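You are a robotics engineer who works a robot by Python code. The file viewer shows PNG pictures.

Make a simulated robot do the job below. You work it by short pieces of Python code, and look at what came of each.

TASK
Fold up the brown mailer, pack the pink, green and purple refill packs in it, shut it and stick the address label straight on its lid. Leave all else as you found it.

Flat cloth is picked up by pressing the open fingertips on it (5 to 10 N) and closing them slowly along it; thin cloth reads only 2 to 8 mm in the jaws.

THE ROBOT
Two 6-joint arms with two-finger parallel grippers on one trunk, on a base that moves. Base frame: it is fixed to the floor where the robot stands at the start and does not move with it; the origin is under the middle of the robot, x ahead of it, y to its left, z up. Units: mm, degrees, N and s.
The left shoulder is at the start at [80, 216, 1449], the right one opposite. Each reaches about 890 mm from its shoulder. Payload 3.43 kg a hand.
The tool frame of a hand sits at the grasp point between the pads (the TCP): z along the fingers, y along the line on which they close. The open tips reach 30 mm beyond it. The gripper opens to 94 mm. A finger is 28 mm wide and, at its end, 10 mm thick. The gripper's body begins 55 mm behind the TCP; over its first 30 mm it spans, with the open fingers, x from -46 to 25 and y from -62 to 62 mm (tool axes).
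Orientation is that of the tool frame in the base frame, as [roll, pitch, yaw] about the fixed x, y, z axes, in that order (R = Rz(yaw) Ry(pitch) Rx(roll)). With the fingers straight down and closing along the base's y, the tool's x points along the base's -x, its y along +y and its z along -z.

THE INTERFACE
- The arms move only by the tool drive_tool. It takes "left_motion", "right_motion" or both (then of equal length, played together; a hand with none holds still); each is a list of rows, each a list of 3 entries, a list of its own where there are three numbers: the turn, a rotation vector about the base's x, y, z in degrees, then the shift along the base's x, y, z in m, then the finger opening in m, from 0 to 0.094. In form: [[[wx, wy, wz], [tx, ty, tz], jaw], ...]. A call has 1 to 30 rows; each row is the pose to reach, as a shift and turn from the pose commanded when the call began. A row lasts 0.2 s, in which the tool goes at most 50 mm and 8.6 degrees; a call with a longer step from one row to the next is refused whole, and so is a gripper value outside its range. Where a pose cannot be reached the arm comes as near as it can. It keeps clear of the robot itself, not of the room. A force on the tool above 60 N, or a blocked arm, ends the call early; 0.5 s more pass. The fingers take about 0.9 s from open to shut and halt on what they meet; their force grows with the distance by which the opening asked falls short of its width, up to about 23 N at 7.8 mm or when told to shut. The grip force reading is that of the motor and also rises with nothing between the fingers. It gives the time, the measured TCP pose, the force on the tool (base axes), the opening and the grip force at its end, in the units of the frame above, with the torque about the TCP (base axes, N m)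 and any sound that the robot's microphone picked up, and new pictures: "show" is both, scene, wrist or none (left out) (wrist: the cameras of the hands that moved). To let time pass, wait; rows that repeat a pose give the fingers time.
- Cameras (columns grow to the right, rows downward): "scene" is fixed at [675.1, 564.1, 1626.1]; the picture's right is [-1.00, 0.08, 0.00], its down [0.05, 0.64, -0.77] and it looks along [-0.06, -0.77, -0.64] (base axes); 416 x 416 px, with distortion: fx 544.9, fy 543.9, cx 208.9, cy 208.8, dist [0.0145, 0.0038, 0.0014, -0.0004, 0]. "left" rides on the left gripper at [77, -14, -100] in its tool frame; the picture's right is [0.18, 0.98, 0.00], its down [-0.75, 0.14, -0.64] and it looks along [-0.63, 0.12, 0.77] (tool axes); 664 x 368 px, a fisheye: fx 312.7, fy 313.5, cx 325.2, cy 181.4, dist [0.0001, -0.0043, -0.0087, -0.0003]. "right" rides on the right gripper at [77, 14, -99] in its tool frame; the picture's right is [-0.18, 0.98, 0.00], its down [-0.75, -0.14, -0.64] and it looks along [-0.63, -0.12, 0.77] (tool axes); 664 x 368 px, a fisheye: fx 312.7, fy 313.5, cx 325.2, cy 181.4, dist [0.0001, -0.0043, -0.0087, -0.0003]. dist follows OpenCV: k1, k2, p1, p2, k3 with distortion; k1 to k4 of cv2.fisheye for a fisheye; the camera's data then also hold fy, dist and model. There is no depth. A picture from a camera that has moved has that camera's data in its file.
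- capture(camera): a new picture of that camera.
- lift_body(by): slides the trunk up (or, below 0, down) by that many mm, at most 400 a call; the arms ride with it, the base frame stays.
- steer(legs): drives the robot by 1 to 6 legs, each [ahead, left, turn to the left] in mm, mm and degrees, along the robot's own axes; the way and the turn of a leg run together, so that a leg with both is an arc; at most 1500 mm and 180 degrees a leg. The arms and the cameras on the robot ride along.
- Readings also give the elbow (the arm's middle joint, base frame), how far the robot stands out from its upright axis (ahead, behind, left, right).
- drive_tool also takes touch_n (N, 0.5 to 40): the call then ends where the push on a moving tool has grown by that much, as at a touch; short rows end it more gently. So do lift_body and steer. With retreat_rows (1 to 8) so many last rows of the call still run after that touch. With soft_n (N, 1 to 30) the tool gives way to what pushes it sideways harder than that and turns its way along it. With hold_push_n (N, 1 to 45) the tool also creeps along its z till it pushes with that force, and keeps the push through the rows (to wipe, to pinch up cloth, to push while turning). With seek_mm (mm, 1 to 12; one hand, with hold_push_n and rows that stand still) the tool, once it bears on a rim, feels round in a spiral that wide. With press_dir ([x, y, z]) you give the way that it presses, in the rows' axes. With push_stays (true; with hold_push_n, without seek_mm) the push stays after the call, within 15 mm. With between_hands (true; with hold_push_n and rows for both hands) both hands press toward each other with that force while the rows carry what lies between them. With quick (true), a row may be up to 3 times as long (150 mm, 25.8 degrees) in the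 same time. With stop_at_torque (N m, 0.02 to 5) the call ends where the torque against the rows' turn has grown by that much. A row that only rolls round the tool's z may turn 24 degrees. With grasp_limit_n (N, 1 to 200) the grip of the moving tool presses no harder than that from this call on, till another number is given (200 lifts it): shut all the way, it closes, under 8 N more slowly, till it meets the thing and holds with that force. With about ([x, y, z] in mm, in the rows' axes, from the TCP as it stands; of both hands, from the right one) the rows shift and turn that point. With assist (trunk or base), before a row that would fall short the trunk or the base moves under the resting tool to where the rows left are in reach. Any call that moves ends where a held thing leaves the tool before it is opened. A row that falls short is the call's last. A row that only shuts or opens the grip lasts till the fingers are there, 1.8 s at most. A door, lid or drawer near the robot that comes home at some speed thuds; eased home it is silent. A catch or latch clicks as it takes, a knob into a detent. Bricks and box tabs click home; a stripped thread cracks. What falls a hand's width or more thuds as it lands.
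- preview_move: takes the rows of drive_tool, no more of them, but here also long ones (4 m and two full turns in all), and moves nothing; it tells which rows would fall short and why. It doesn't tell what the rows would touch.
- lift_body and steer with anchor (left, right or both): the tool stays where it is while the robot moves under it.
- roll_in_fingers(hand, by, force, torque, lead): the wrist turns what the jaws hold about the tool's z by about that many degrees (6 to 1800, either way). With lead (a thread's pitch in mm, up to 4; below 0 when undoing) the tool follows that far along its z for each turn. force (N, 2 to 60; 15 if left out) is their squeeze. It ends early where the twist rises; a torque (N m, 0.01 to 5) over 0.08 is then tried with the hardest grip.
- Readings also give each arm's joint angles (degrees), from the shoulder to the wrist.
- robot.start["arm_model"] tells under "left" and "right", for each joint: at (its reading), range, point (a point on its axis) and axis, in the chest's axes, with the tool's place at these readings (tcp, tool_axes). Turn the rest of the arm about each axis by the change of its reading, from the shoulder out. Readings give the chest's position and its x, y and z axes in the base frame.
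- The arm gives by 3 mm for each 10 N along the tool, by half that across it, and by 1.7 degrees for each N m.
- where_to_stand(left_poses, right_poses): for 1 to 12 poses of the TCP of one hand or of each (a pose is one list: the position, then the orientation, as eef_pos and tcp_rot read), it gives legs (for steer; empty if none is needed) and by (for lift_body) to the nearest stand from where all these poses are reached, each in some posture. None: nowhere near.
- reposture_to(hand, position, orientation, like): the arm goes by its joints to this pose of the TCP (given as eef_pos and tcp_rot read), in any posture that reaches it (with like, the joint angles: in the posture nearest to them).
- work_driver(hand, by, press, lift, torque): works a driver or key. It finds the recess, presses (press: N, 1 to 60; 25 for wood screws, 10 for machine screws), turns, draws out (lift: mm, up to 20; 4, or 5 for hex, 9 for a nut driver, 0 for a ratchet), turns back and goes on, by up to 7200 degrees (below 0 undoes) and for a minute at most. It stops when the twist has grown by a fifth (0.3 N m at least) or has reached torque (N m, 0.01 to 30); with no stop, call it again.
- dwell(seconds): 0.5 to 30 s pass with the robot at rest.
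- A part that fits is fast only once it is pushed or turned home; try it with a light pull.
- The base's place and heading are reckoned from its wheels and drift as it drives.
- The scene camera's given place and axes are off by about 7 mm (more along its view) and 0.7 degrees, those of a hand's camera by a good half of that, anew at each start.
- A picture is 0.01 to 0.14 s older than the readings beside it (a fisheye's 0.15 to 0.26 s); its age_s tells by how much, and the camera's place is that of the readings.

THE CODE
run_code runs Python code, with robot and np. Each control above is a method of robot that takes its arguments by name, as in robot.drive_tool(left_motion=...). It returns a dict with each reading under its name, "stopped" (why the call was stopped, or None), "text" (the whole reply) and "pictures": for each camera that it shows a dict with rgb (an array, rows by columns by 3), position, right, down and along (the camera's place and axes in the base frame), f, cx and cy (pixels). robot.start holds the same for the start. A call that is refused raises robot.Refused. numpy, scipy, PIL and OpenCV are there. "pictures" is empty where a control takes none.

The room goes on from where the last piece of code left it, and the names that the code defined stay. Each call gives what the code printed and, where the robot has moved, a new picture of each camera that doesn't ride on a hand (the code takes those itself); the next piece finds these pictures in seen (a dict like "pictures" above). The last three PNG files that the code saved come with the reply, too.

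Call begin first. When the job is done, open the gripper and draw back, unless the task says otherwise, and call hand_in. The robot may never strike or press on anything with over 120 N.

Request:
begin()

```text
The code runs in /workdir/runs/start0.
clock: 0.0
left_eef_pos: [578.4, 343.6, 1011.0]
left_tcp_rot: [-179.9, 0.0, -180.0]
left_contact_force: [-0.7, -0.3, 0.2]
left_wrist_torque: [0.01, 0.01, 0.04]
left_width: 94.1
left_gripper_force: 0.0
left_joint angles: [14.3, 27.9, 0.0, 81.5, 0.0, -109.4, -14.3]
left_elbow: [278.2, 264.1, 1143.9]
right_eef_pos: [307.0, -476.2, 983.9]
right_tcp_rot: [-179.8, 0.2, 180.0]
right_contact_force: [0.0, 0.2, 0.6]
right_wrist_torque: [0.02, -0.01, 0.05]
right_width: 93.8
right_gripper_force: 0.1
right_joint angles: [49.0, 0.9, 0.0, 114.5, 0.0, -115.2, -49.0]
right_elbow: [107.4, -247.6, 1087.8]
trunk travel left (down, up): [-780.0, 60.0]
robot x, y, heading: [-1.3, -0.7, -0.1]
stands out: [624.0, 333.0, 405.0, 539.0]
chest position: [0.4, 0.0, 1449.1]
chest axes: [[1.0, 0.0, -0.0002], [0.0, 1.0, 0.0], [0.0002, 0.0, 1.0]]
at 0 s; pictures: scene
```

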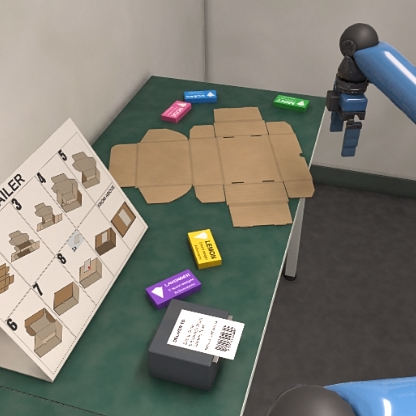

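```python
import json, os
from PIL import Image
print(robot.start.keys())
print(robot.start['arm_model'])
for c in ['scene','left','right']:
    r=robot.capture(camera=c)
    p=r['pictures'][c]
    print(c,{k:v for k,v in p.items() if k!='rgb'})
    im=Image.fromarray(p['rgb'])
    if c=='scene': im=im.resize((1248,1248),Image.LANCZOS)
    else: im=im.resize((1328,736),Image.LANCZOS)
    im.save(f'{c}.png')
print(r['text'])
print(os.listdir('.'))
```

```text
dict_keys(['stopped', 'text', 'clock', 'left_eef_pos', 'left_tcp_rot', 'left_contact_force', 'left_wrist_torque', 'left_width', 'left_gripper_force', 'left_joint angles', 'left_elbow', 'right_eef_pos', 'right_tcp_rot', 'right_contact_force', 'right_wrist_torque', 'right_width', 'right_gripper_force', 'right_joint angles', 'right_elbow', 'trunk travel left (down, up)', 'robot x, y, heading', 'stands out', 'chest position', 'chest axes', 'pictures', 'arm_model'])
{'left': {'at': [14.32, 27.85, 0.0, 81.53, 0.0, -109.39, -14.32], 'range': [[-107.0, 107.0], [-66.0, 124.0], [0.0, 0.0], [2.0, 147.0], [-164.0, 164.0], [-115.0, 115.0], [-172.0, 172.0]], 'point': [[79.7, 215.7, 102.1], [79.7, 215.7, 0.2], [128.9, 228.2, -95.9], [275.5, 265.6, -302.9], [380.3, 292.4, -304.1], [577.7, 342.8, -232.4], [577.7, 342.8, -302.4]], 'axis': [[-0.0002, 0.0, 1.0], [0.2474, -0.9689, 0.0001], [0.0, 0.0, 0.0], [0.2474, -0.9689, 0.0001], [-0.9139, -0.2334, -0.3321], [0.2474, -0.9689, 0.0], [-0.0002, 0.0, 1.0]], 'slides': [False, False, False, False, False, False, False], 'tcp': [577.7, 342.8, -437.4], 'tool_axes': [[-1.0, 0.0, -0.0002], [0.0, 1.0, 0.0], [0.0002, 0.0, -1.0]]}, 'right': {'at': [49.02, 0.88, 0.0, 114.49, 0.0, -115.17, -49.02], 'range': [[-107.0, 107.0], [-66.0, 124.0], [0.0, 0.0], [2.0, 147.0], [-164.0, 164.0], [-115.0, 115.0],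 [-172.0, 172.0]], 'point': [[79.7, -215.6, 102.1], [79.7, -215.6, 0.2], [80.8, -216.9, -108.5], [107.7, -247.8, -361.6], [178.3, -329.0, -351.5], [306.3, -476.3, -258.9], [306.4, -476.5, -328.9]], 'axis': [[0.0002, 0.0, -1.0], [-0.7549, -0.6558, -0.0001], [0.0, 0.0, 0.0], [-0.7549, -0.6558, -0.0001], [0.5925, -0.6821, 0.4286], [-0.7549, -0.6558, -0.0001], [0.0025, -0.0028, -1.0]], 'slides': [False, False, False, False, False, False, False], 'tcp': [306.8, -476.9, -463.9], 'tool_axes': [[-1.0, 0.0, -0.0025], [0.0, 1.0, -0.0028], [0.0025, -0.0028, -1.0]]}}
scene {'position': array([ 675.1,  564.1, 1626.1]), 'right': array([-0.997 ,  0.0772,  0.    ]), 'down': array([ 0.0492,  0.6361, -0.77  ]), 'along': array([-0.0594, -0.7677, -0.638 ]), 'f': 544.9, 'cx': 208.9, 'cy': 208.8, 'fy': 543.9, 'dist': array([ 0.0145,  0.0038,  0.0014, -0.0004,  0.    ]), 'model': 'radial', 'age_s': 0.039}
left {'position': array([ 501.8,  328.2, 1111.3]), 'right': array([-0.1834,  0.983 ,  0.0011]), 'down': array([0.7531, 0.1398, 0.6428]), 'along': array([ 0.6317,  0.1187, -0.766 ]), 'f': 312.7, 'cx': 325.2, 'cy': 181.4, 'fy': 313.5, 'dist': array([ 0.0001, -0.0043, -0.0087, -0.0003]), 'model': 'fisheye', 'age_s': 0.189}
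right {'position': array([ 230.9, -462.5, 1083.5]), 'right': array([ 0.1837,  0.983 , -0.0032]), 'down': array([ 0.7522, -0.1385,  0.6442]), 'along': array([ 0.6327, -0.1208, -0.765 ]), 'f': 312.7, 'cx': 325.2, 'cy': 181.4, 'fy': 313.5, 'dist': array([ 0.0001, -0.0043, -0.0087, -0.0003]), 'model': 'fisheye', 'age_s': 0.227}
taken
['now.json', '.link', '.new', '.mark', 'scene.png', '.shown', 'printed.txt', 'left.png', 'pics', 'right.png']
at 0 s; pictures: scene.png, left.png, right.png
```

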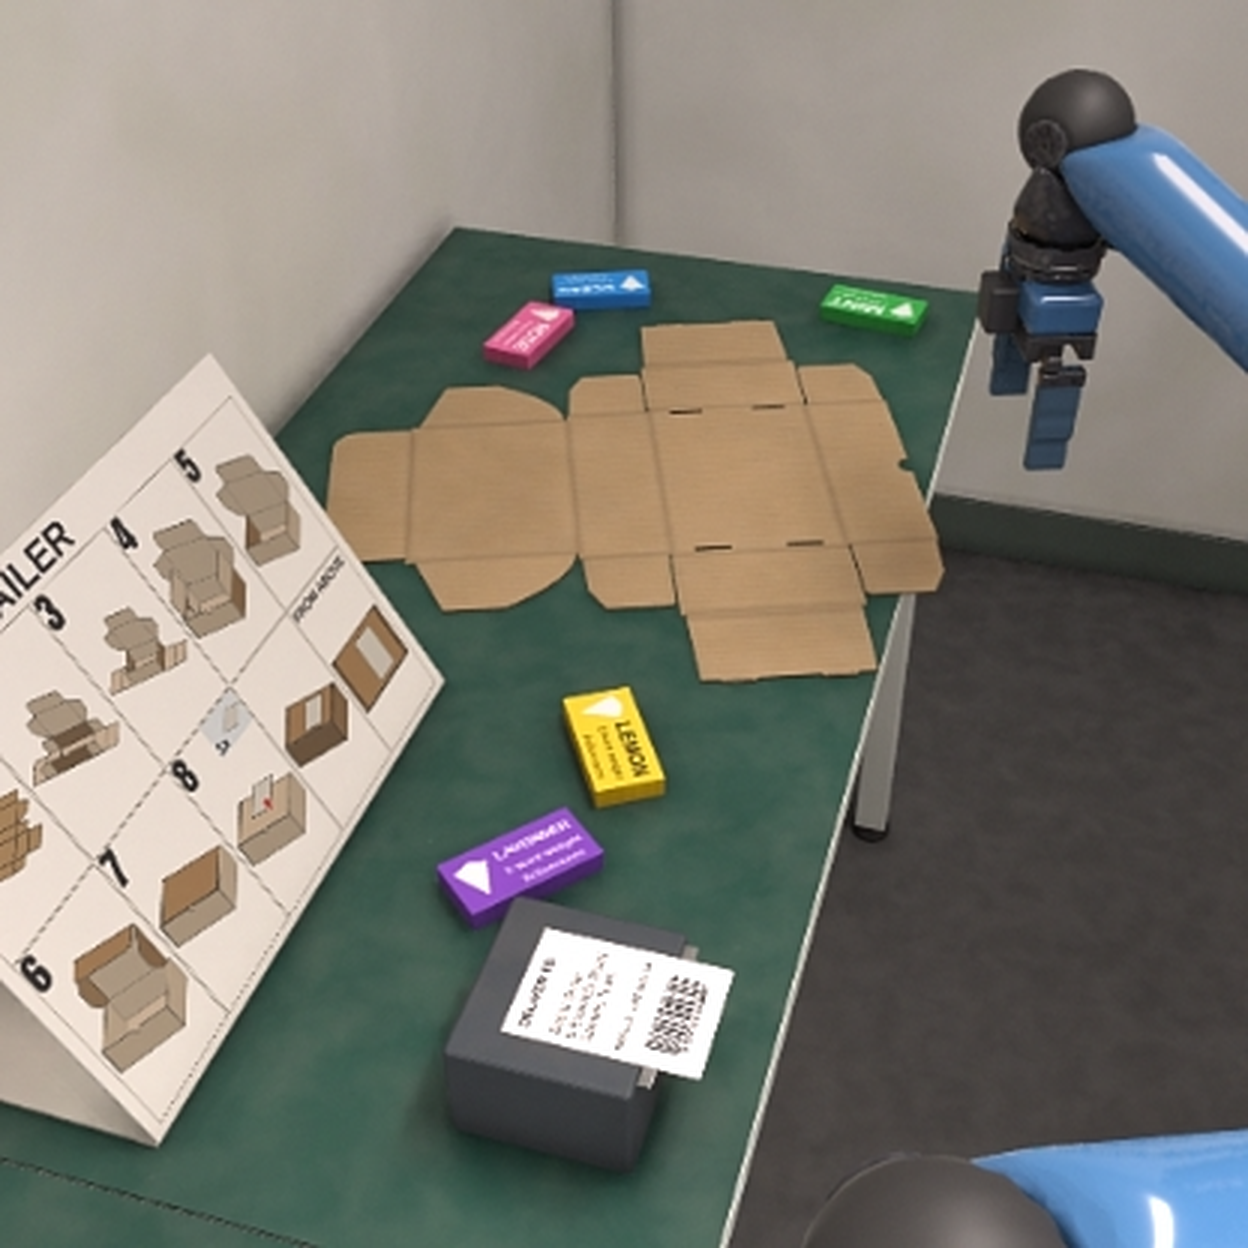

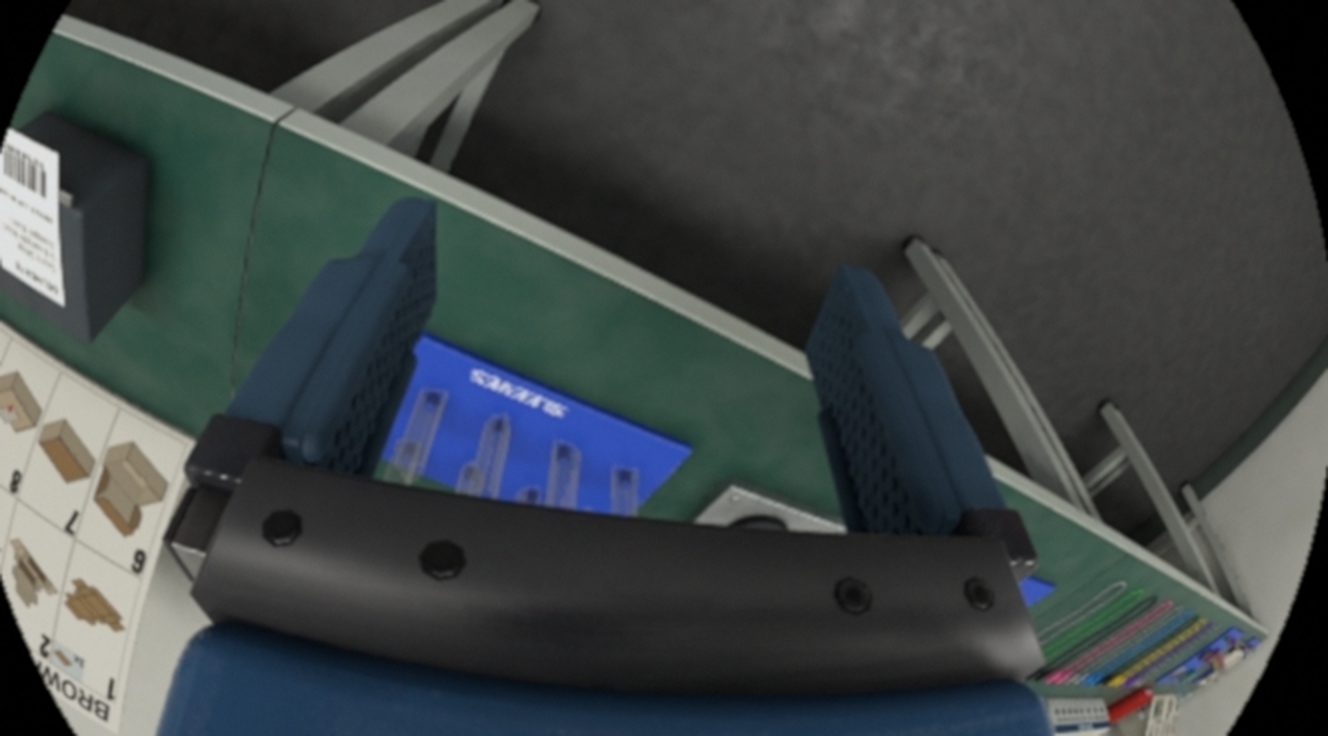

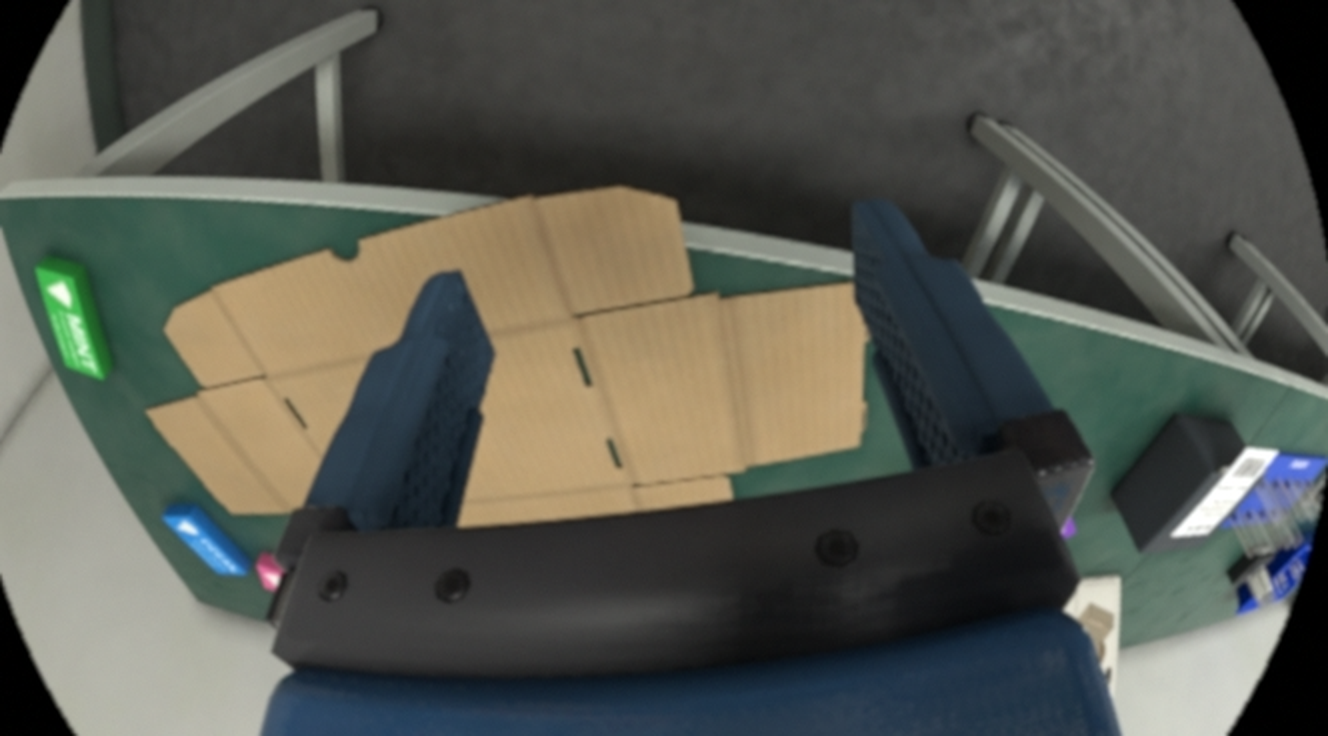

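```python
import cv2
from scipy.spatial.transform import Rotation as Rot
lib = r'''
import numpy as np, cv2, time
from PIL import Image, ImageDraw
from scipy.spatial.transform import Rotation as Rot
def Kof(p): return np.array([[p['f'],0,p['cx']],[0,p['fy'],p['cy']],[0,0,1.]])
def Rc(p): return np.stack([p['right'],p['down'],p['along']],1).astype(float)
def ray(p,u,v):
    K=Kof(p); d=np.array(p['dist'],float)
    if p['model']=='fisheye':
        x=(u-p['cx'])/p['f']; y=(v-p['cy'])/p['fy']; td=np.hypot(x,y); t=td
        for i in range(20):
            f=t*(1+d[0]*t**2+d[1]*t**4+d[2]*t**6+d[3]*t**8)-td
            t-=f/(1+3*d[0]*t**2+5*d[1]*t**4+7*d[2]*t**6+9*d[3]*t**8)
        v3=np.array([np.sin(t)*x/max(td,1e-9),np.sin(t)*y/max(td,1e-9),np.cos(t)])
    else:
        n=cv2.undistortPoints(np.array([[[u,v]]],float),K,d)[0,0]; v3=np.array([n[0],n[1],1])
    v3=Rc(p)@v3
    return np.array(p['position'],float), v3/np.linalg.norm(v3)
def proj(p,P):
    P=np.asarray(P,float); sh=P.shape[:-1]; P=P.reshape(-1,3)
    c=(P-np.array(p['position']))@Rc(p); d=np.array(p['dist'],float)
    if p['model']=='fisheye':
        r=np.hypot(c[:,0],c[:,1]); t=np.arctan2(r,c[:,2])
        td=t*(1+d[0]*t**2+d[1]*t**4+d[2]*t**6+d[3]*t**8)
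        td=np.where(t>1.45,9,td)
        x=td*c[:,0]/np.maximum(r,1e-9); y=td*c[:,1]/np.maximum(r,1e-9)
    else:
        a=c[:,0]/c[:,2]; b=c[:,1]/c[:,2]; r2=a*a+b*b; k=1+d[0]*r2+d[1]*r2**2+d[4]*r2**3
        x=a*k+2*d[2]*a*b+d[3]*(r2+2*a*a); y=b*k+d[2]*(r2+2*b*b)+2*d[3]*a*b
    return np.stack([x*p['f']+p['cx'],y*p['fy']+p['cy']],-1).reshape(sh+(2,))
def onz(p,u,v,z):
    o,d=ray(p,u,v); return o+d*(z-o[2])/d[2]
def tri(*obs):
    A=np.zeros((3,3)); b=np.zeros(3); rs=[ray(*o) for o in obs]
    for o,d in rs:
        M=np.eye(3)-np.outer(d,d); A+=M; b+=M@o
    P=np.linalg.solve(A,b)
    return P,[round(float(np.linalg.norm(np.cross(P-o,d))),1) for o,d in rs]
def cap(c):
    return robot.capture(camera=c)['pictures'][c]
def save(p,name,s=2,box=None,rot=False):
    im=Image.fromarray(p['rgb'])
    if box: im=im.crop(box)
    im=im.resize((int(im.width*s),int(im.height*s)),Image.BICUBIC)
    if rot: im=im.rotate(180)
    im.save(name)
def warp(p,o,ex,ey,w,h,s=1):
    # picture of plane: o top-left corner, ex right, ey down, w,h in mm, s px per mm
    X,Y=np.meshgrid((np.arange(int(w*s))+.5)/s,(np.arange(int(h*s))+.5)/s)
    P=np.asarray(o,float)+X[...,None]*np.asarray(ex,float)+Y[...,None]*np.asarray(ey,float)
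    uv=proj(p,P).astype(np.float32)
    return cv2.remap(p['rgb'],uv[...,0],uv[...,1],cv2.INTER_CUBIC)
'''
open('lib.py','w').write(lib); exec(lib)
np.set_printoptions(precision=1,suppress=True,linewidth=150)
S=cap('scene'); R0=cap('right'); L0=cap('left')
def s3(u,v): return (S,(u+.5)/3-.5,(v+.5)/3-.5)
def w2(p,u,v): return (p,(u+.5)/2-.5,(v+.5)/2-.5)
pairs={'slotNL':((805,543),(582,367)),'slotFL':((713,548),(614,453)),'slotNR':((768,407),(295,412)),'notch':((905,464),(346,252)),'cornerL':((877,668),(853,284)),'cornerLF':((700,681),(860,445)),'corner R':((773,321),(147,411))}
for k,(a,b) in pairs.items():
    print(k,tri(s3(*a),w2(R0,*b)))
```

```text
slotNL (array([ 445.5, -538.6,  804.9]), [10.8, 10.8])
slotFL (array([ 522.6, -537.7,  804.3]), [9.8, 9.8])
slotNR (array([ 444.6, -741.5,  813.5]), [9.1, 9.1])
notch (array([ 339.6, -639.9,  812.8]), [11.6, 11.6])
cornerL (array([ 418. , -380.4,  798.2]), [12.4, 12.4])
cornerLF (array([ 553.2, -373.3,  799.8]), [9.6, 9.6])
corner R (array([ 417.5, -883.7,  823.3]), [7.5, 7.5])
at 0 s; pictures: none, as the robot has not moved
```

```python
for n,uv in {'card1':(160,1143),'card2':(443,682),'tabcornerFR':(455,228),'tabedge1':(975,320),'tabedge2':(725,1240),'purple':(520,865),'yellow':(612,745),'pink':(530,335),'green':(875,308),'blue':(600,288),'printer':(630,1168)}.items():
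    print(n,onz(*s3(*uv),795))
def topview(p,z,x0,x1,y0,y1,s,name,step=50,grid=True):
    im=Image.fromarray(warp(p,[x1,y1,z],[0,-1,0],[-1,0,0],y1-y0,x1-x0,s))
    d=ImageDraw.Draw(im)
    if grid:
        for x in range(int(np.ceil(x0/step)*step),int(x1)+1,step):
            d.text((2,(x1-x)*s-5),str(x),fill=(255,255,0))
            for y in range(int(np.ceil(y0/step)*step),int(y1)+1,step):
                u,v=(y1-y)*s,(x1-x)*s
                d.line([u-3,v,u+3,v],fill=(255,0,0)); d.line([u,v-3,u,v+3],fill=(255,0,0))
        for y in range(int(np.ceil(y0/step)*step),int(y1)+1,step):
            d.text(((y1-y)*s-10,2),str(y),fill=(255,255,0))
    if name: im.save(name)
    return im
topview(S,795,250,1100,-1150,350,0.9,'top.png',100)
```

```text
card1 [901.9   7.4 795. ]
card2 [ 743.8 -381.5  795. ]
tabcornerFR [  737.6 -1158.2   795. ]
tabedge1 [ 202.3 -904.7  795. ]
tabedge2 [585.2  92.8 795. ]
purple [ 689.9 -189.7  795. ]
yellow [ 619.6 -301.9  795. ]
pink [ 660.7 -909.2  795. ]
green [ 300.1 -937.9  795. ]
blue [  583.3 -1003.7   795. ]
printer [633.6  44.9 795. ]
at 0 s; pictures: top.png
```

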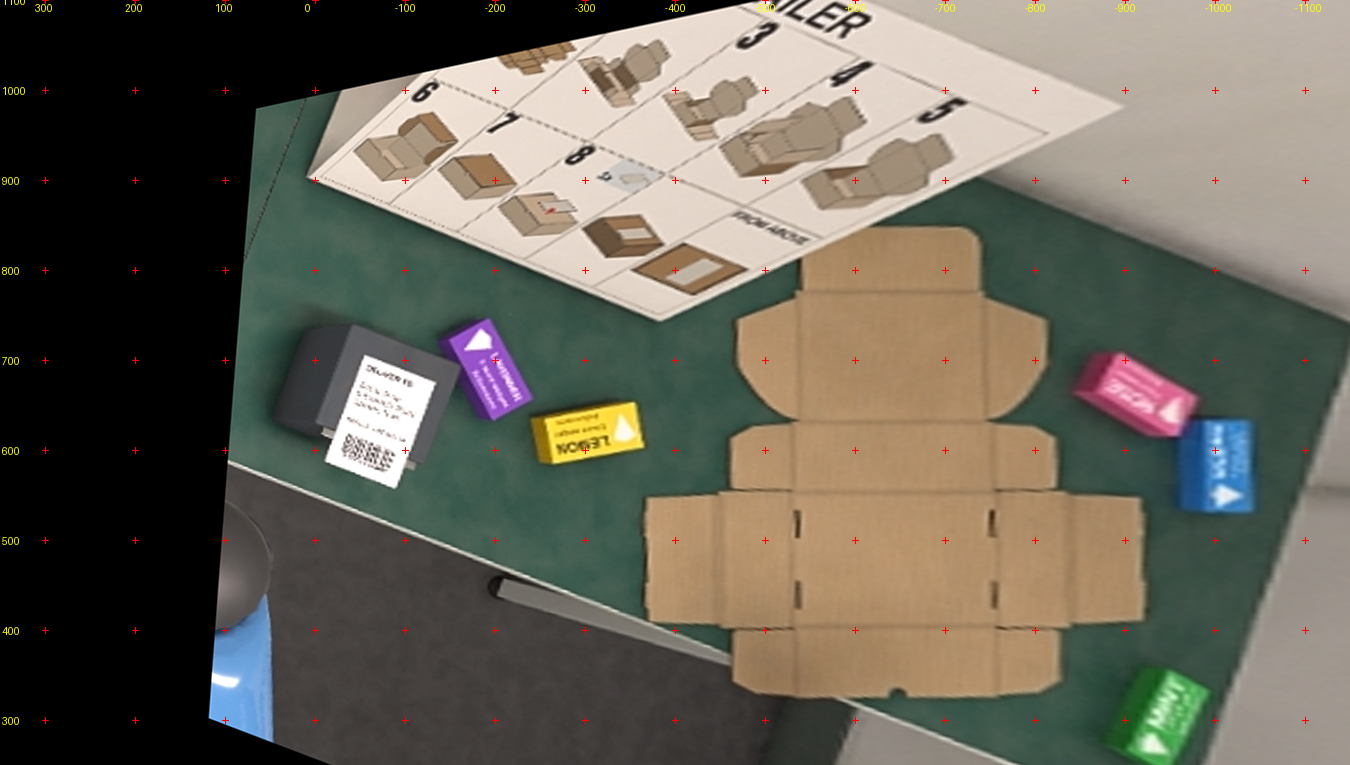

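```python
lib2 = r'''
RD=np.array([[-1,0,0],[0,1,0],[0,0,-1.]])
def rv(ax,deg):
    ax=np.asarray(ax,float); return Rot.from_rotvec(ax/np.linalg.norm(ax)*np.radians(deg)).as_matrix()
def Rd(yaw=0,pitch=0,roll=0):
    # pitch>0: fingers tilt to the hand's forward; roll>0: fingers tilt to the hand's left
    return rv([0,0,1],yaw)@rv([0,1,0],-pitch)@rv([1,0,0],roll)@RD
def Rzy(z,y):
    z=np.asarray(z,float); z=z/np.linalg.norm(z); y=np.asarray(y,float); y=y-z*(y@z); y/=np.linalg.norm(y)
    return np.stack([np.cross(y,z),y,z],1)
def rpy(R): return [float(a) for a in Rot.from_matrix(R).as_euler('xyz',degrees=True)]
def Rof(e): return Rot.from_euler('xyz',e,degrees=True).as_matrix()
class St: pass
if 'ST' not in globals():
    ST=St(); ST.r=robot.start; ST.cmd={}; ST.jaw={'left':94.,'right':94.}
def meas(h): return np.array(ST.r[h+'_eef_pos'],float),Rof(ST.r[h+'_tcp_rot'])
def sync(hs=('left','right')):
    for h in hs: ST.cmd[h]=meas(h)
if not ST.cmd: sync()
def rep(r,hs=('left','right')):
    for h in hs:
        print(f" {h[0].upper()} p",np.round(r[h+'_eef_pos'],1),'F',np.round(r[h+'_contact_force'],1),'T',[round(float(t),2) for t in r[h+'_wrist_torque']],'w',r[h+'_width'],'g',r[h+'_gripper_force'],'q',np.round(r[h+'_joint angles']).astype(int))
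    if r.get('stopped'): print(' STOPPED:',r['stopped'])
    for l in r['text'].split('\n'):
        k=l.split(':')[0]
        if k not in robot.start and k!='stopped' and l.strip(): print(' |',l)
def interp(h,wps,n):
    p0,R0=ST.cmd[h]; j0=ST.jaw[h]; out=[]
    for w,k in zip(wps,n):
        p1,R1,j1=w
        dr=Rot.from_matrix(R1@R0.T).as_rotvec()
        for i in range(1,k+1):
            s=i/k
            out.append((p0+(p1-p0)*s,Rot.from_rotvec(dr*s).as_matrix()@R0,j0+(j1-j0)*s))
        p0,R0,j0=p1,R1,j1
    return out
def fill(h,wps):
    p,R=ST.cmd[h]; j=ST.jaw[h]; out=[]
    if isinstance(wps,tuple): wps=[wps]
    for w in wps:
        w=tuple(w)+(None,)*(3-len(w))
        if w[0] is not None: p=np.array(w[0],float)
        if w[1] is not None: R=w[1]
        if w[2] is not None: j=float(w[2])
        out.append((p,R,j))
    return out
def torows(h,poses):
    p0,R0=ST.cmd[h]
    return [[[float(a) for a in Rot.from_matrix(R@R0.T).as_rotvec(degrees=True)],[float(a) for a in (p-p0)/1000],float(min(max(j,0),94))/1000] for p,R,j in poses]
def plan(left,right,step,ang):
    W={h:fill(h,w) for h,w in (('left',left),('right',right)) if w is not None}
    m=max(len(w) for w in W.values())
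    for h in W: W[h]=W[h]+[W[h][-1]]*(m-len(W[h]))
    n=[1]*m
    for h,w in W.items():
        p0,R0=ST.cmd[h]
        for i,(p,R,j) in enumerate(w):
            a=np.degrees(Rot.from_matrix(R@R0.T).magnitude())
            n[i]=max(n[i],int(np.ceil(np.linalg.norm(p-p0)/step-1e-6)),int(np.ceil(a/ang-1e-6)))
            p0,R0=p,R
    return {h:interp(h,w,n) for h,w in W.items()}
def go(left=None,right=None,step=35,ang=6,hold=0,quiet=False,**kw):
    P=plan(left,right,step,ang)
    for h in P: P[h]=P[h]+[P[h][-1]]*hold
    N=len(next(iter(P.values())))
    for i in range(0,N,30):
        a={h+'_motion':torows(h,P[h][i:i+30]) for h in P}
        r=robot.drive_tool(**a,**kw); ST.r=r
        bad=bool(r.get('stopped'))
        for h in P:
            p,R,j=P[h][i:i+30][-1]
            ST.jaw[h]=j
            pm,Rm=meas(h); e=np.linalg.norm(pm-p); ea=np.degrees(Rot.from_matrix(Rm@R.T).magnitude())
            if r.get('stopped') or 'hold_push_n' in kw or 'soft_n' in kw: ST.cmd[h]=(pm,Rm)
            elif e>12 or ea>6:
                print(' OFF',h,round(e,1),round(ea,1)); ST.cmd[h]=(pm,Rm); bad=True
            else: ST.cmd[h]=(p,R)
        if bad: break
    if not quiet or bad: rep(r,list(P))
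    ST.ok=not bad
    return r
def prev(left=None,right=None,step=300,ang=40):
    P=plan(left,right,step,ang)
    r=robot.preview_move(**{h+'_motion':torows(h,P[h]) for h in P}); print(r['text']); return r
def rel(h,d): return ST.cmd[h][0]+np.array(d,float)
def upd(r,s=True):
    ST.r=r
    if s: sync()
    rep(r); return r
def look(h,s=2,name=None,rot=True):
    p=cap(h); save(p,name or h+'.png',s,rot=rot and h!='scene'); return p
'''
open('lib2.py','w').write(lib2); exec(lib2)
prev(left=([600,-60,1080],Rd(-22,30)))
```

```text
every row is in reach
at 0 s; pictures: scene
```

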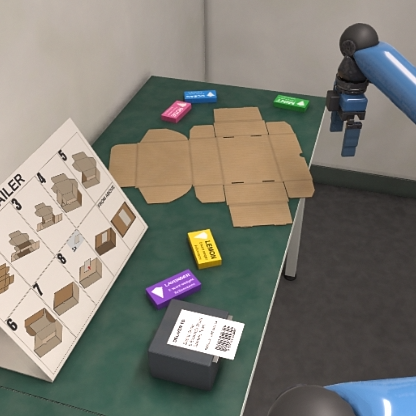

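```python
go(left=[([578,300,1080],Rd(0,5)),([620,-80,1060],Rd(-22,30))])
L=look('left')
```

```text
OFF left 393.0 34.0
 L p [ 576.9  310.6 1057.1] F [0.1 0.8 0.2] T [0.03, 0.01, -0.02] w 94.1 g 0.2 q [  11   27    0   92    0 -115  -11]
 | left hand out of reach, approached as far as the arm can: row 3 (row 3: joint 5 at its end (1 is at the shoulder); short by 24.0 mm and 1.0 degrees)
 | left joints allow a turn about the tool's z of: [160.0, -180.0]
at 1 s; pictures: scene, left.png
```

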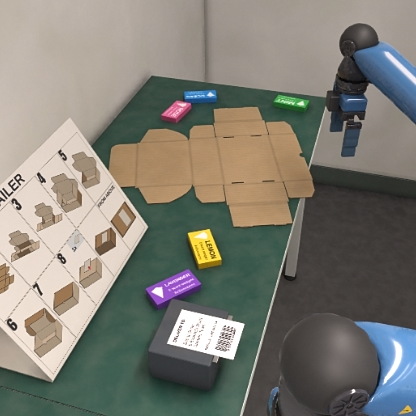

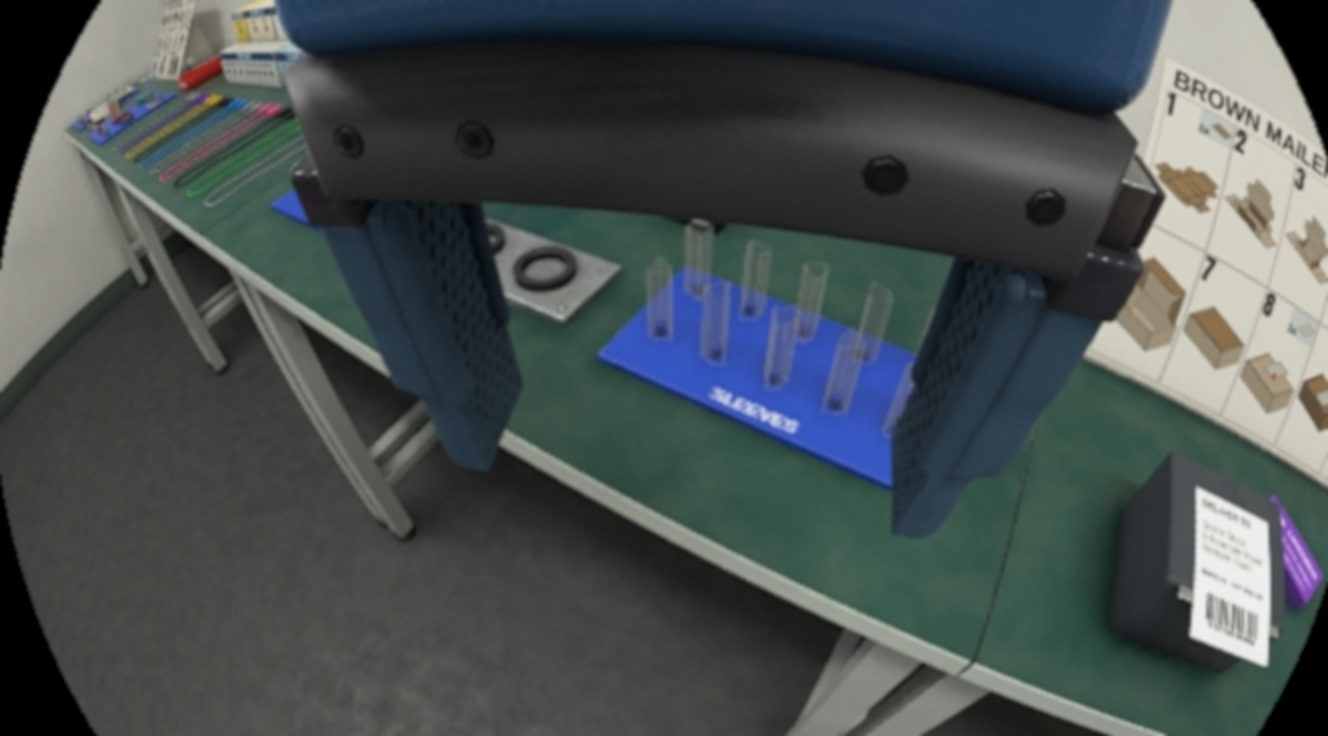

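```python
lib3=r'''
from scipy.optimize import least_squares
AM=robot.start['arm_model']
IDX=[0,1,3,4,5,6]
def fkc(h,q,allp=False):
    m=AM[h]; R=np.eye(3); t=np.zeros(3); pts=[]
    for i in range(7):
        a=np.array(m['axis'][i],float); pt=np.array(m['point'][i],float)
        pts.append(R@pt+t)
        if i==2: continue
        Ri=Rot.from_rotvec(a/np.linalg.norm(a)*np.radians(q[i]-m['at'][i])).as_matrix()
        t=R@(pt-Ri@pt)+t; R=R@Ri
    p=R@np.array(m['tcp'])+t; Rt=R@np.array(m['tool_axes']).T
    return (p,Rt,pts) if allp else (p,Rt)
def chest(r=None):
    r=r or ST.r
    return np.array(r['chest position'],float),np.array(r['chest axes'],float).T
def fk(h,q,ch=None):
    c,C=ch or chest(); p,R,pts=fkc(h,q,True); return c+C@p,C@R,[c+C@x for x in pts]
def ik(h,p,R,q0=None,ch=None):
    c,C=ch or chest(); pc=C.T@(np.asarray(p,float)-c); Rc_=C.T@R
    q0=np.array(ST.r[h+'_joint angles'] if q0 is None else q0,float)
    rg=np.array(AM[h]['range'])[IDX]
    def f(x):
        q=np.zeros(7); q[IDX]=x; a,B=fkc(h,q)
        return np.r_[a-pc,200*Rot.from_matrix(B@Rc_.T).as_rotvec()]
    s=least_squares(f,np.clip(q0[IDX],rg[:,0]+.01,rg[:,1]-.01),bounds=(rg[:,0],rg[:,1]),max_nfev=60)
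    q=np.zeros(7); q[IDX]=s.x
    return q,float(np.linalg.norm(s.fun))
'''
open('lib3.py','w').write(lib3); exec(lib3)
for h in ('left','right'):
    p,R,_=fk(h,ST.r[h+'_joint angles']); print(p,meas(h)[0],rpy(R),ST.r[h+'_tcp_rot'])
print(ST.r['chest position'])
go(left=[([590,300,1060],Rd(0,25)),([620,-80,1050],Rd(-22,30))])
L=look('left')
```

```text
[ 577.6  311.  1059.3] [ 576.9  310.6 1057.1] [179.7337474997875, 3.82589364347902, -179.92914265219946] [179.7, 3.9, 179.9]
[ 307.4 -476.8  984.9] [ 307.3 -476.   983.8] [-179.8281596732575, 0.1318348092168405, -179.99404235147907] [-179.8, 0.2, 180.0]
[0.4, 0.3, 1449.1]
 L p [ 618.6  -81.9 1050.9] F [-0.7 -1.2  0. ] T [-0.02, 0.01, 0.0] w 94.1 g 0.1 q [-30  29   0  83  -4 -82   8]
 | left joints allow a turn about the tool's z of: [180.0, -160.0]
at 5 s; pictures: scene, left.png
```

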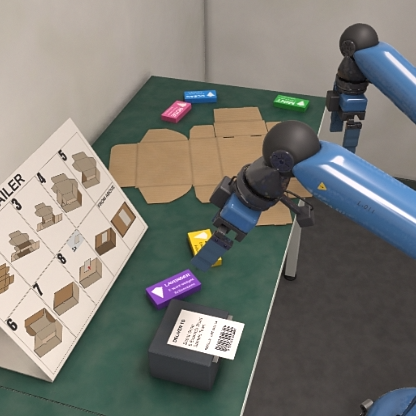

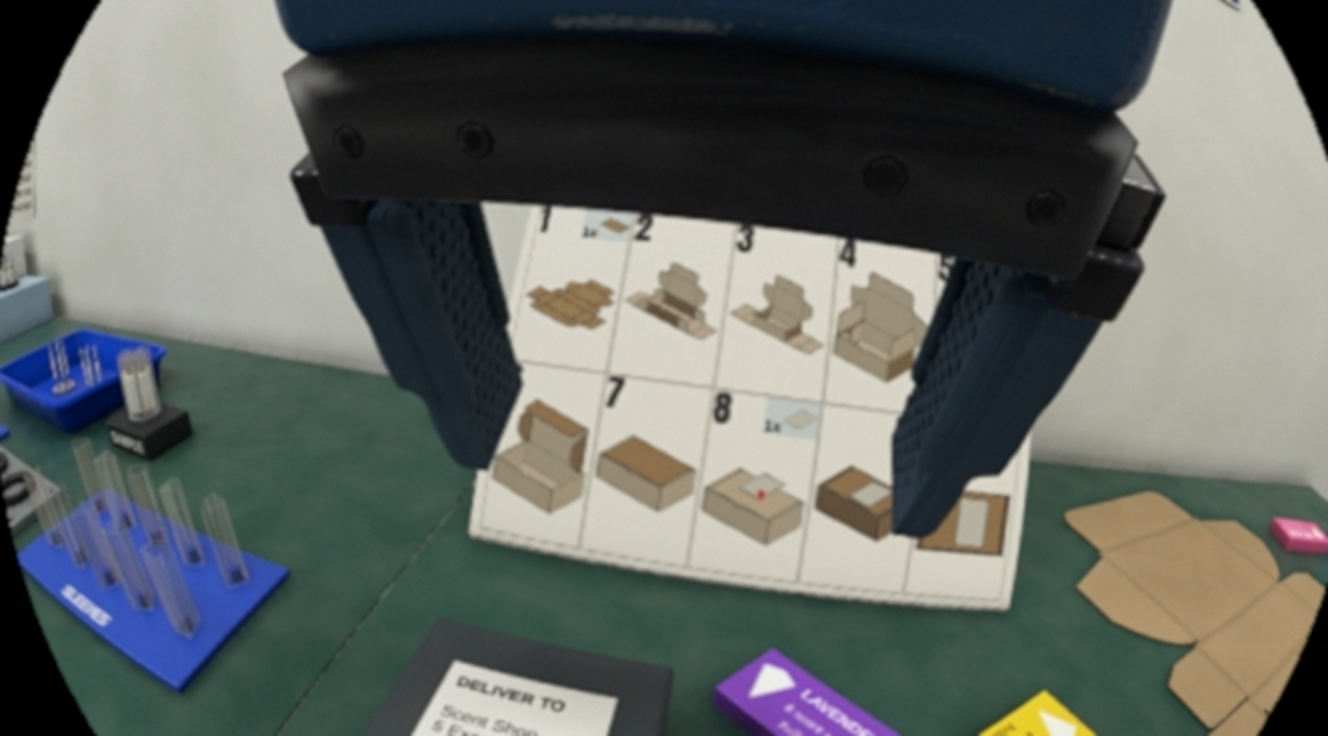

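```python
def wr(p,u,v,s=2): return (p,663-((u+.5)/s-.5),367-((v+.5)/s-.5))
A=tri(s3(160,1143),wr(L,470,537));B=tri(s3(443,682),wr(L,1008,610)); print(A,B)
A=onz(*wr(L,470,537),800);B=onz(*wr(L,1008,610),800); print(A,B,np.linalg.norm(A-B))
e=(B-A)/np.linalg.norm(B-A); o,d=ray(*s3(210,353)); Bs=onz(*s3(443,682),800); t=((Bs-o)@e)/(d@e); T=o+t*d; print(T,np.linalg.norm(T-Bs),(T-Bs)/np.linalg.norm(T-Bs)*100)
up=(T-Bs)/np.linalg.norm(T-Bs)
print(L['position'])
```

```text
(array([907. ,  -0.6, 796.2]), [8.5, 8.5]) (array([ 742.5, -377. ,  812.9]), [10.5, 10.5])
[912.7  -6.  800. ] [ 759.7 -408.6  800. ] 430.77259323291304
[ 882.4 -428.6 1061.6] 300.94000089871014 [ 46.2 -17.6  86.9]
[ 504.9  -52.6 1099.4]
at 5 s; pictures: none, as the robot has not moved
```

```python
nrm=np.cross(e,up); nrm=nrm*np.sign(nrm[2]); print(nrm)
cp=[]
for k,(a,b) in enumerate([(110,235),(320,235),(320,105),(110,105)]):
    tgt=A+e*a+up*b
    Rr=Rd(-21,38)
    # view direction in tool frame, about 15 deg above the picture's middle
    v=Rr@np.array([-0.42,0.08,0.9])
    cam=tgt-v*235
    p=cam-Rr@np.array([77,-14,-100])
    tip=p+Rr[:,2]*30
    print(p,'clear',(tip-A)@nrm,tip[2])
    if (tip-A)@nrm<60 or tip[2]<930: print('skip'); continue
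    go(left=(p,Rr),quiet=True); cp.append(cap('left'))
ims=[]
for p in cp:
    ims.append(np.array(Image.fromarray(p['rgb']).rotate(180).crop((130,90,560,368)).resize((860,556),Image.BICUBIC)))
while len(ims)<4: ims.append(ims[0]*0)
Image.fromarray(np.vstack([np.hstack(ims[:2]),np.hstack([ims[3],ims[2]])])).save('card.png')
```

```text
[-0.8  0.3  0.5]
[ 900.4 -123.8 1078.8] clear 83.63760072508443 1055.15488433262
 OFF left 127.3 3.7
 L p [ 775.1 -104.2 1068.2] F [-0.7 -0.4  0.1] T [-0.02, 0.01, 0.02] w 94.1 g 0.0 q [-25  70   0   5  -3 -40   6]
 | left hand out of reach, approached as far as the arm can: row 6 (row 6: the arm is stretched; short by 33.0 mm and 1.0 degrees)
 | left joints allow a turn about the tool's z of: [170.0, -160.0]
[ 825.9 -320.1 1078.8] clear 83.63760072508445 1055.15488433262
 OFF left 218.3 3.8
 L p [ 773.9 -108.3 1069.6] F [ 0.2  0.7 -0.2] T [0.02, 0.01, -0.01] w 94.1 g 0.0 q [-26  66   0  12  -3 -45   6]
 | left hand out of reach, approached as far as the arm can: row 1 (row 1: the arm is stretched; short by 29.0 mm and 0.0 degrees)
 | left joints allow a turn about the tool's z of: [170.0, -160.0]
[ 765.8 -297.3  965.8] clear 83.63760072508437 942.1423649680622
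 OFF left 213.8 3.7
 L p [ 774.3 -109.2 1067.1] F [ 0.3 -0.5  0.3] T [-0.03, 0.0, -0.01] w 94.1 g 0.1 q [-26  66   0  12  -3 -44   6]
 | left hand out of reach, approached as far as the arm can: row 1 (row 1: the arm is stretched; short by 28.0 mm and 0.0 degrees)
 | left joints allow a turn about the tool's z of: [170.0, -160.0]
[ 840.4 -101.   965.8] clear 83.63760072508434 942.1423649680622
 OFF left 121.5 3.7
 L p [ 773.4 -108.8 1066.8] F [ 0.3 -0.5  0.3] T [-0.02, -0.02, -0.01] w 94.1 g 0.0 q [-26  68   0   8  -3 -42   6]
 | left hand out of reach, approached as far as the arm can: row 1 (row 1: the arm is stretched; short by 30.0 mm and 1.0 degrees)
 | left joints allow a turn about the tool's z of: [170.0, -160.0]
at 9 s; pictures: scene, card.png
```

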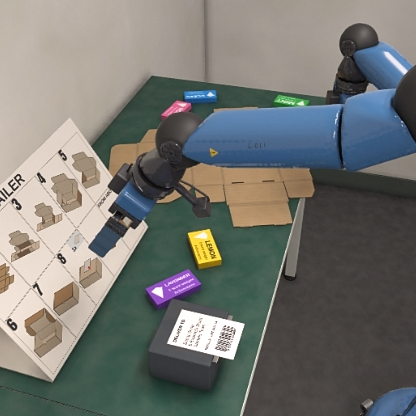

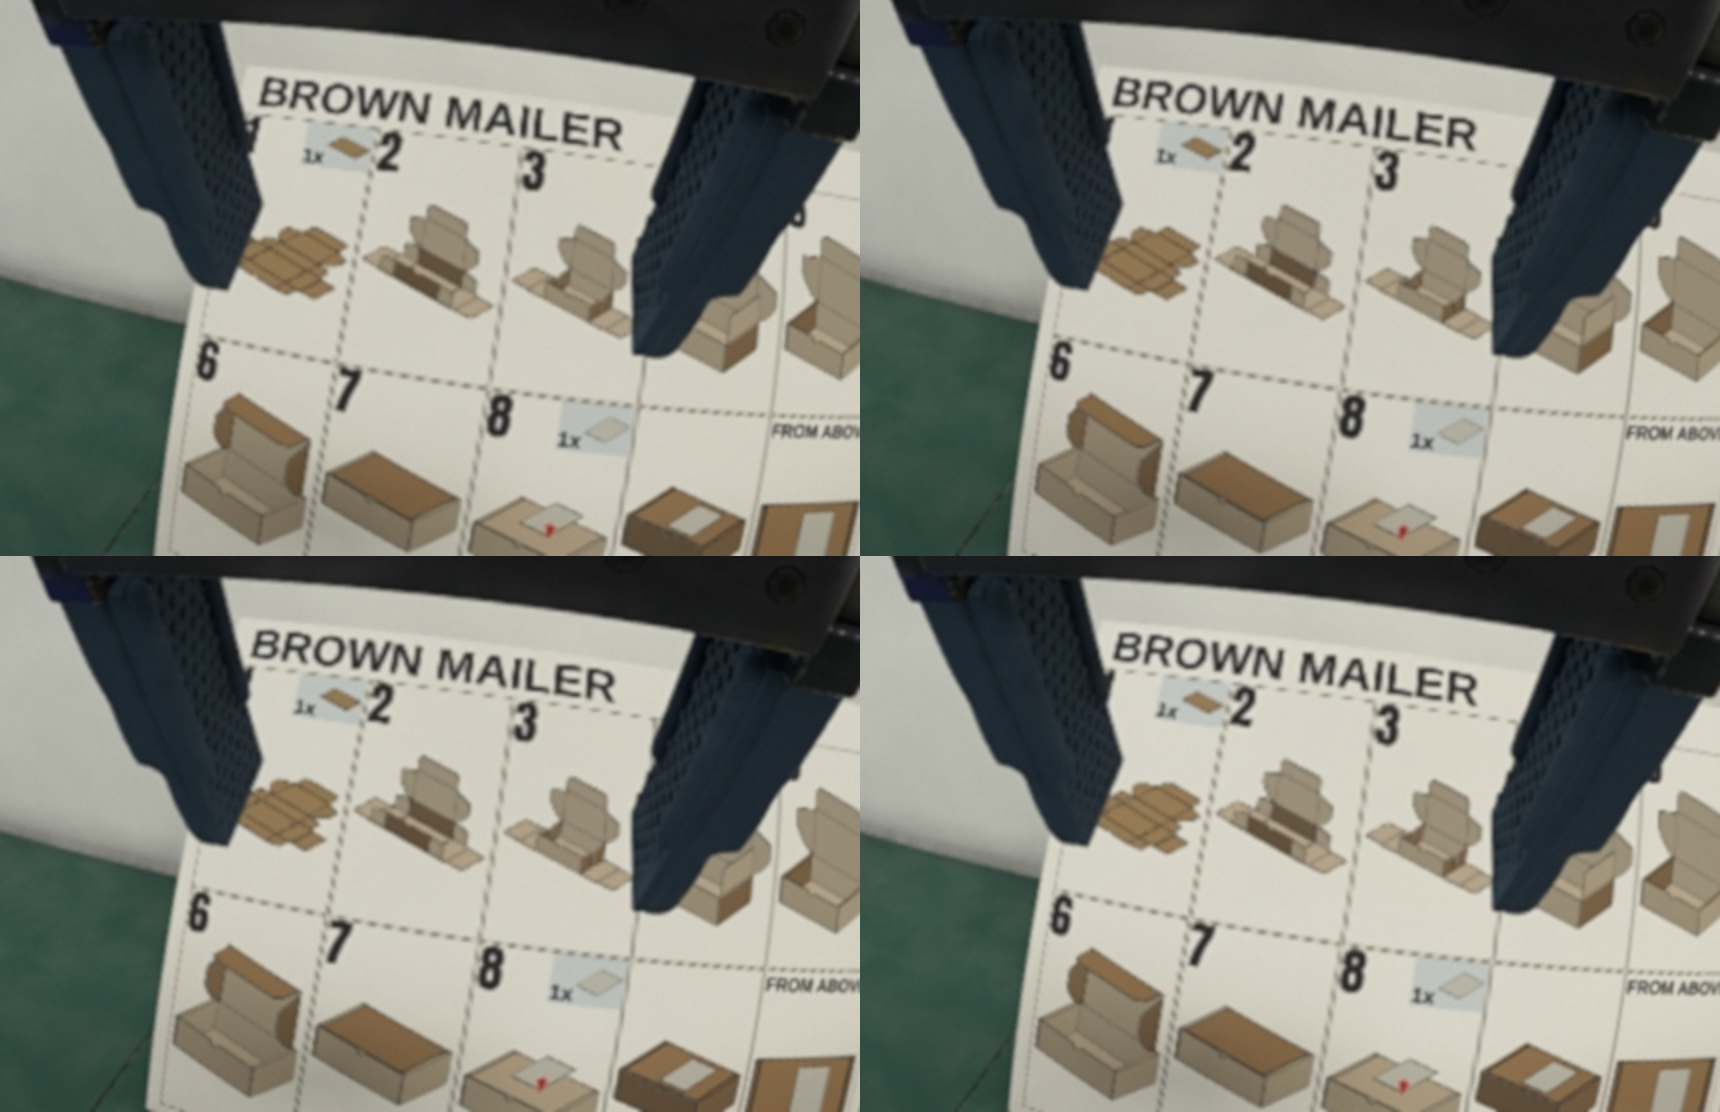

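```python
go(left=[([700,-120,1060],Rd(-25,36)),([680,-225,1040],Rd(-30,42))])
L1=look('left')
im=warp(L1,A+up*300,e,-up,430,300,3); Image.fromarray(im).save('card.png')
```

```text
OFF left 149.4 11.3
 L p [ 771.4 -109.8 1066.2] F [ 0.7 -0.6 -0.1] T [-0.01, -0.01, 0.0] w 94.1 g 0.1 q [-26  70   0   4  -4 -40   6]
 | left hand out of reach, approached as far as the arm can: row 1 (row 1: joint 3 at its end (1 is at the shoulder); short by 23.0 mm and 1.0 degrees)
 | left joints allow a turn about the tool's z of: [180.0, -160.0]
at 10 s; pictures: scene, left.png, card.png
```

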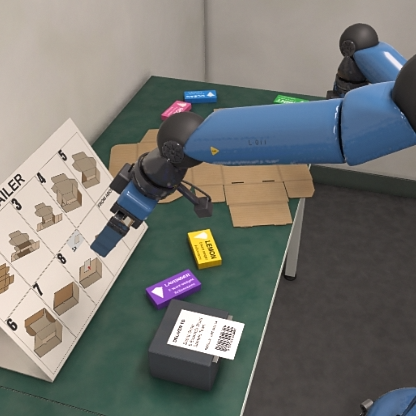

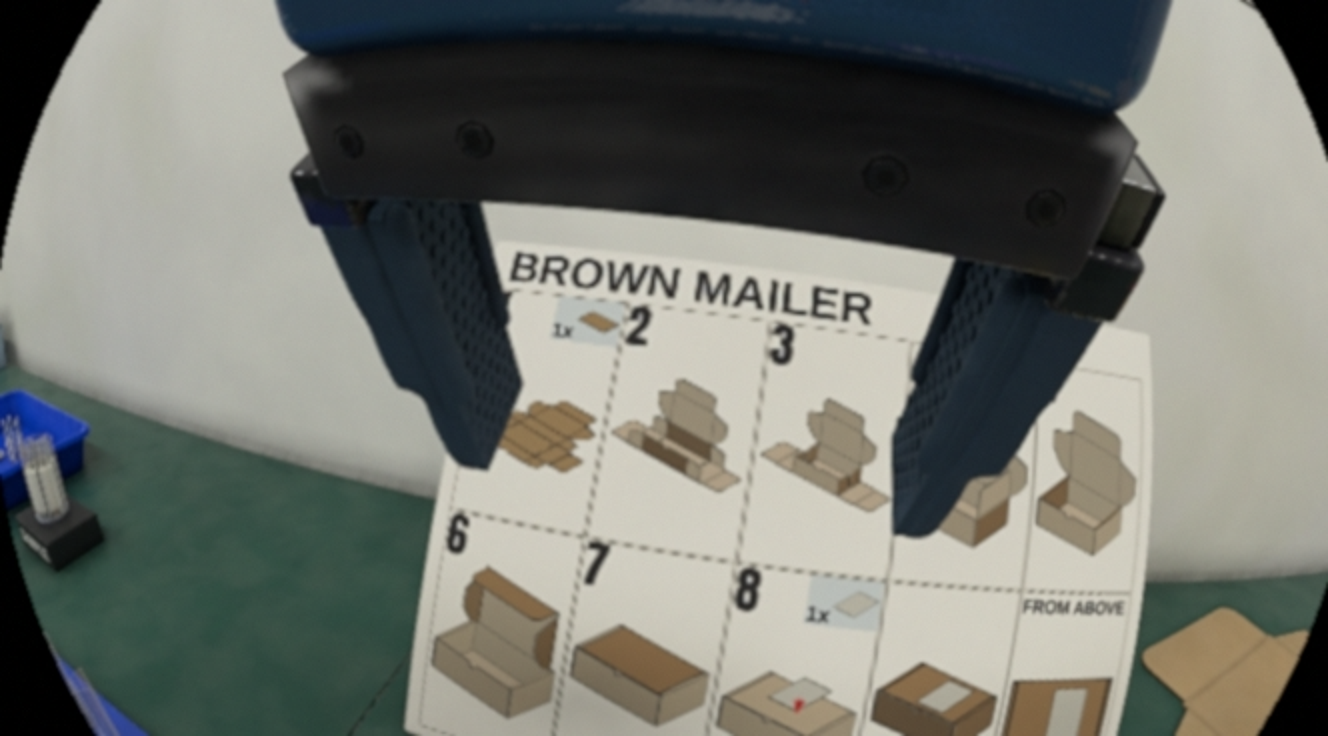

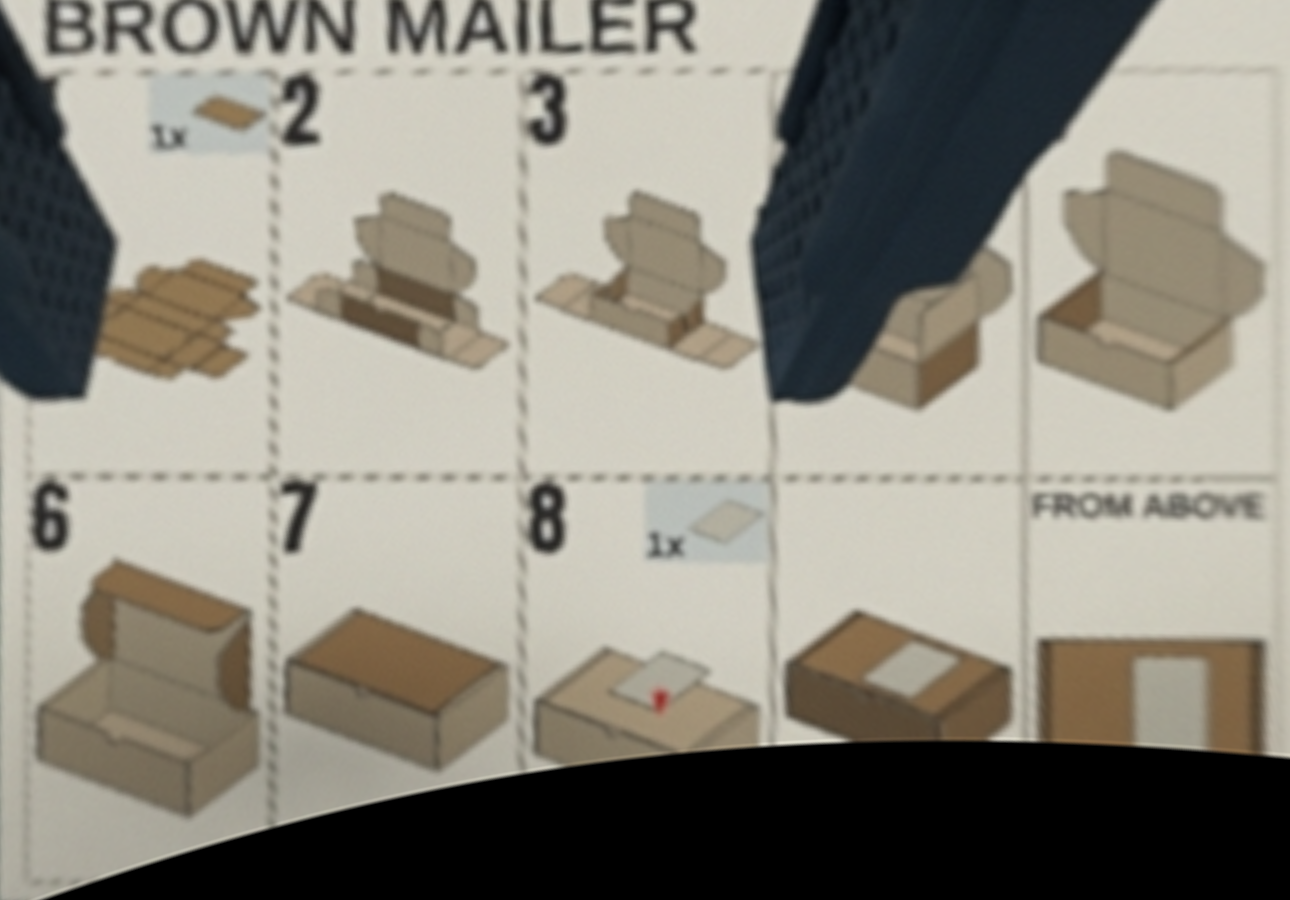

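```python
r=robot.reposture_to(hand='left',position=[660,-90,1090],orientation=rpy(Rd(-25,36)),like=[-30,29,0,83,-4,-82,8]); upd(r)
print(ik('left',[660,-235,1030],Rd(-30,40)))
go(left=[([660,-235,1030],Rd(-30,40))])
L1=look('left')
im=warp(L1,A+up*300,e,-up,430,300,3); Image.fromarray(im).save('card.png')
```

```text
L p [ 660.5  -90.4 1090.1] F [0.3 0.3 0. ] T [-0.02, 0.04, 0.0] w 94.1 g 0.1 q [-28  33   0  80  -2 -78   3]
 R p [ 307.1 -476.2  983.7] F [ 0.2 -0.6 -0.6] T [0.01, 0.0, 0.03] w 93.8 g 0.1 q [  49    1    0  115    0 -116  -49]
(array([-39.5,  46.1,   0. ,  44.3,  -7.8, -51.1,  12.3]), 2.59512551715084e-13)
 L p [ 660.5 -236.6 1029.8] F [-0.1  0.1  0. ] T [0.01, -0.02, -0.01] w 94.1 g 0.0 q [-40  46   0  45  -8 -51  12]
 | left joints allow a turn about the tool's z of: [180.0, -160.0]
at 14 s; pictures: scene, left.png, card.png
```

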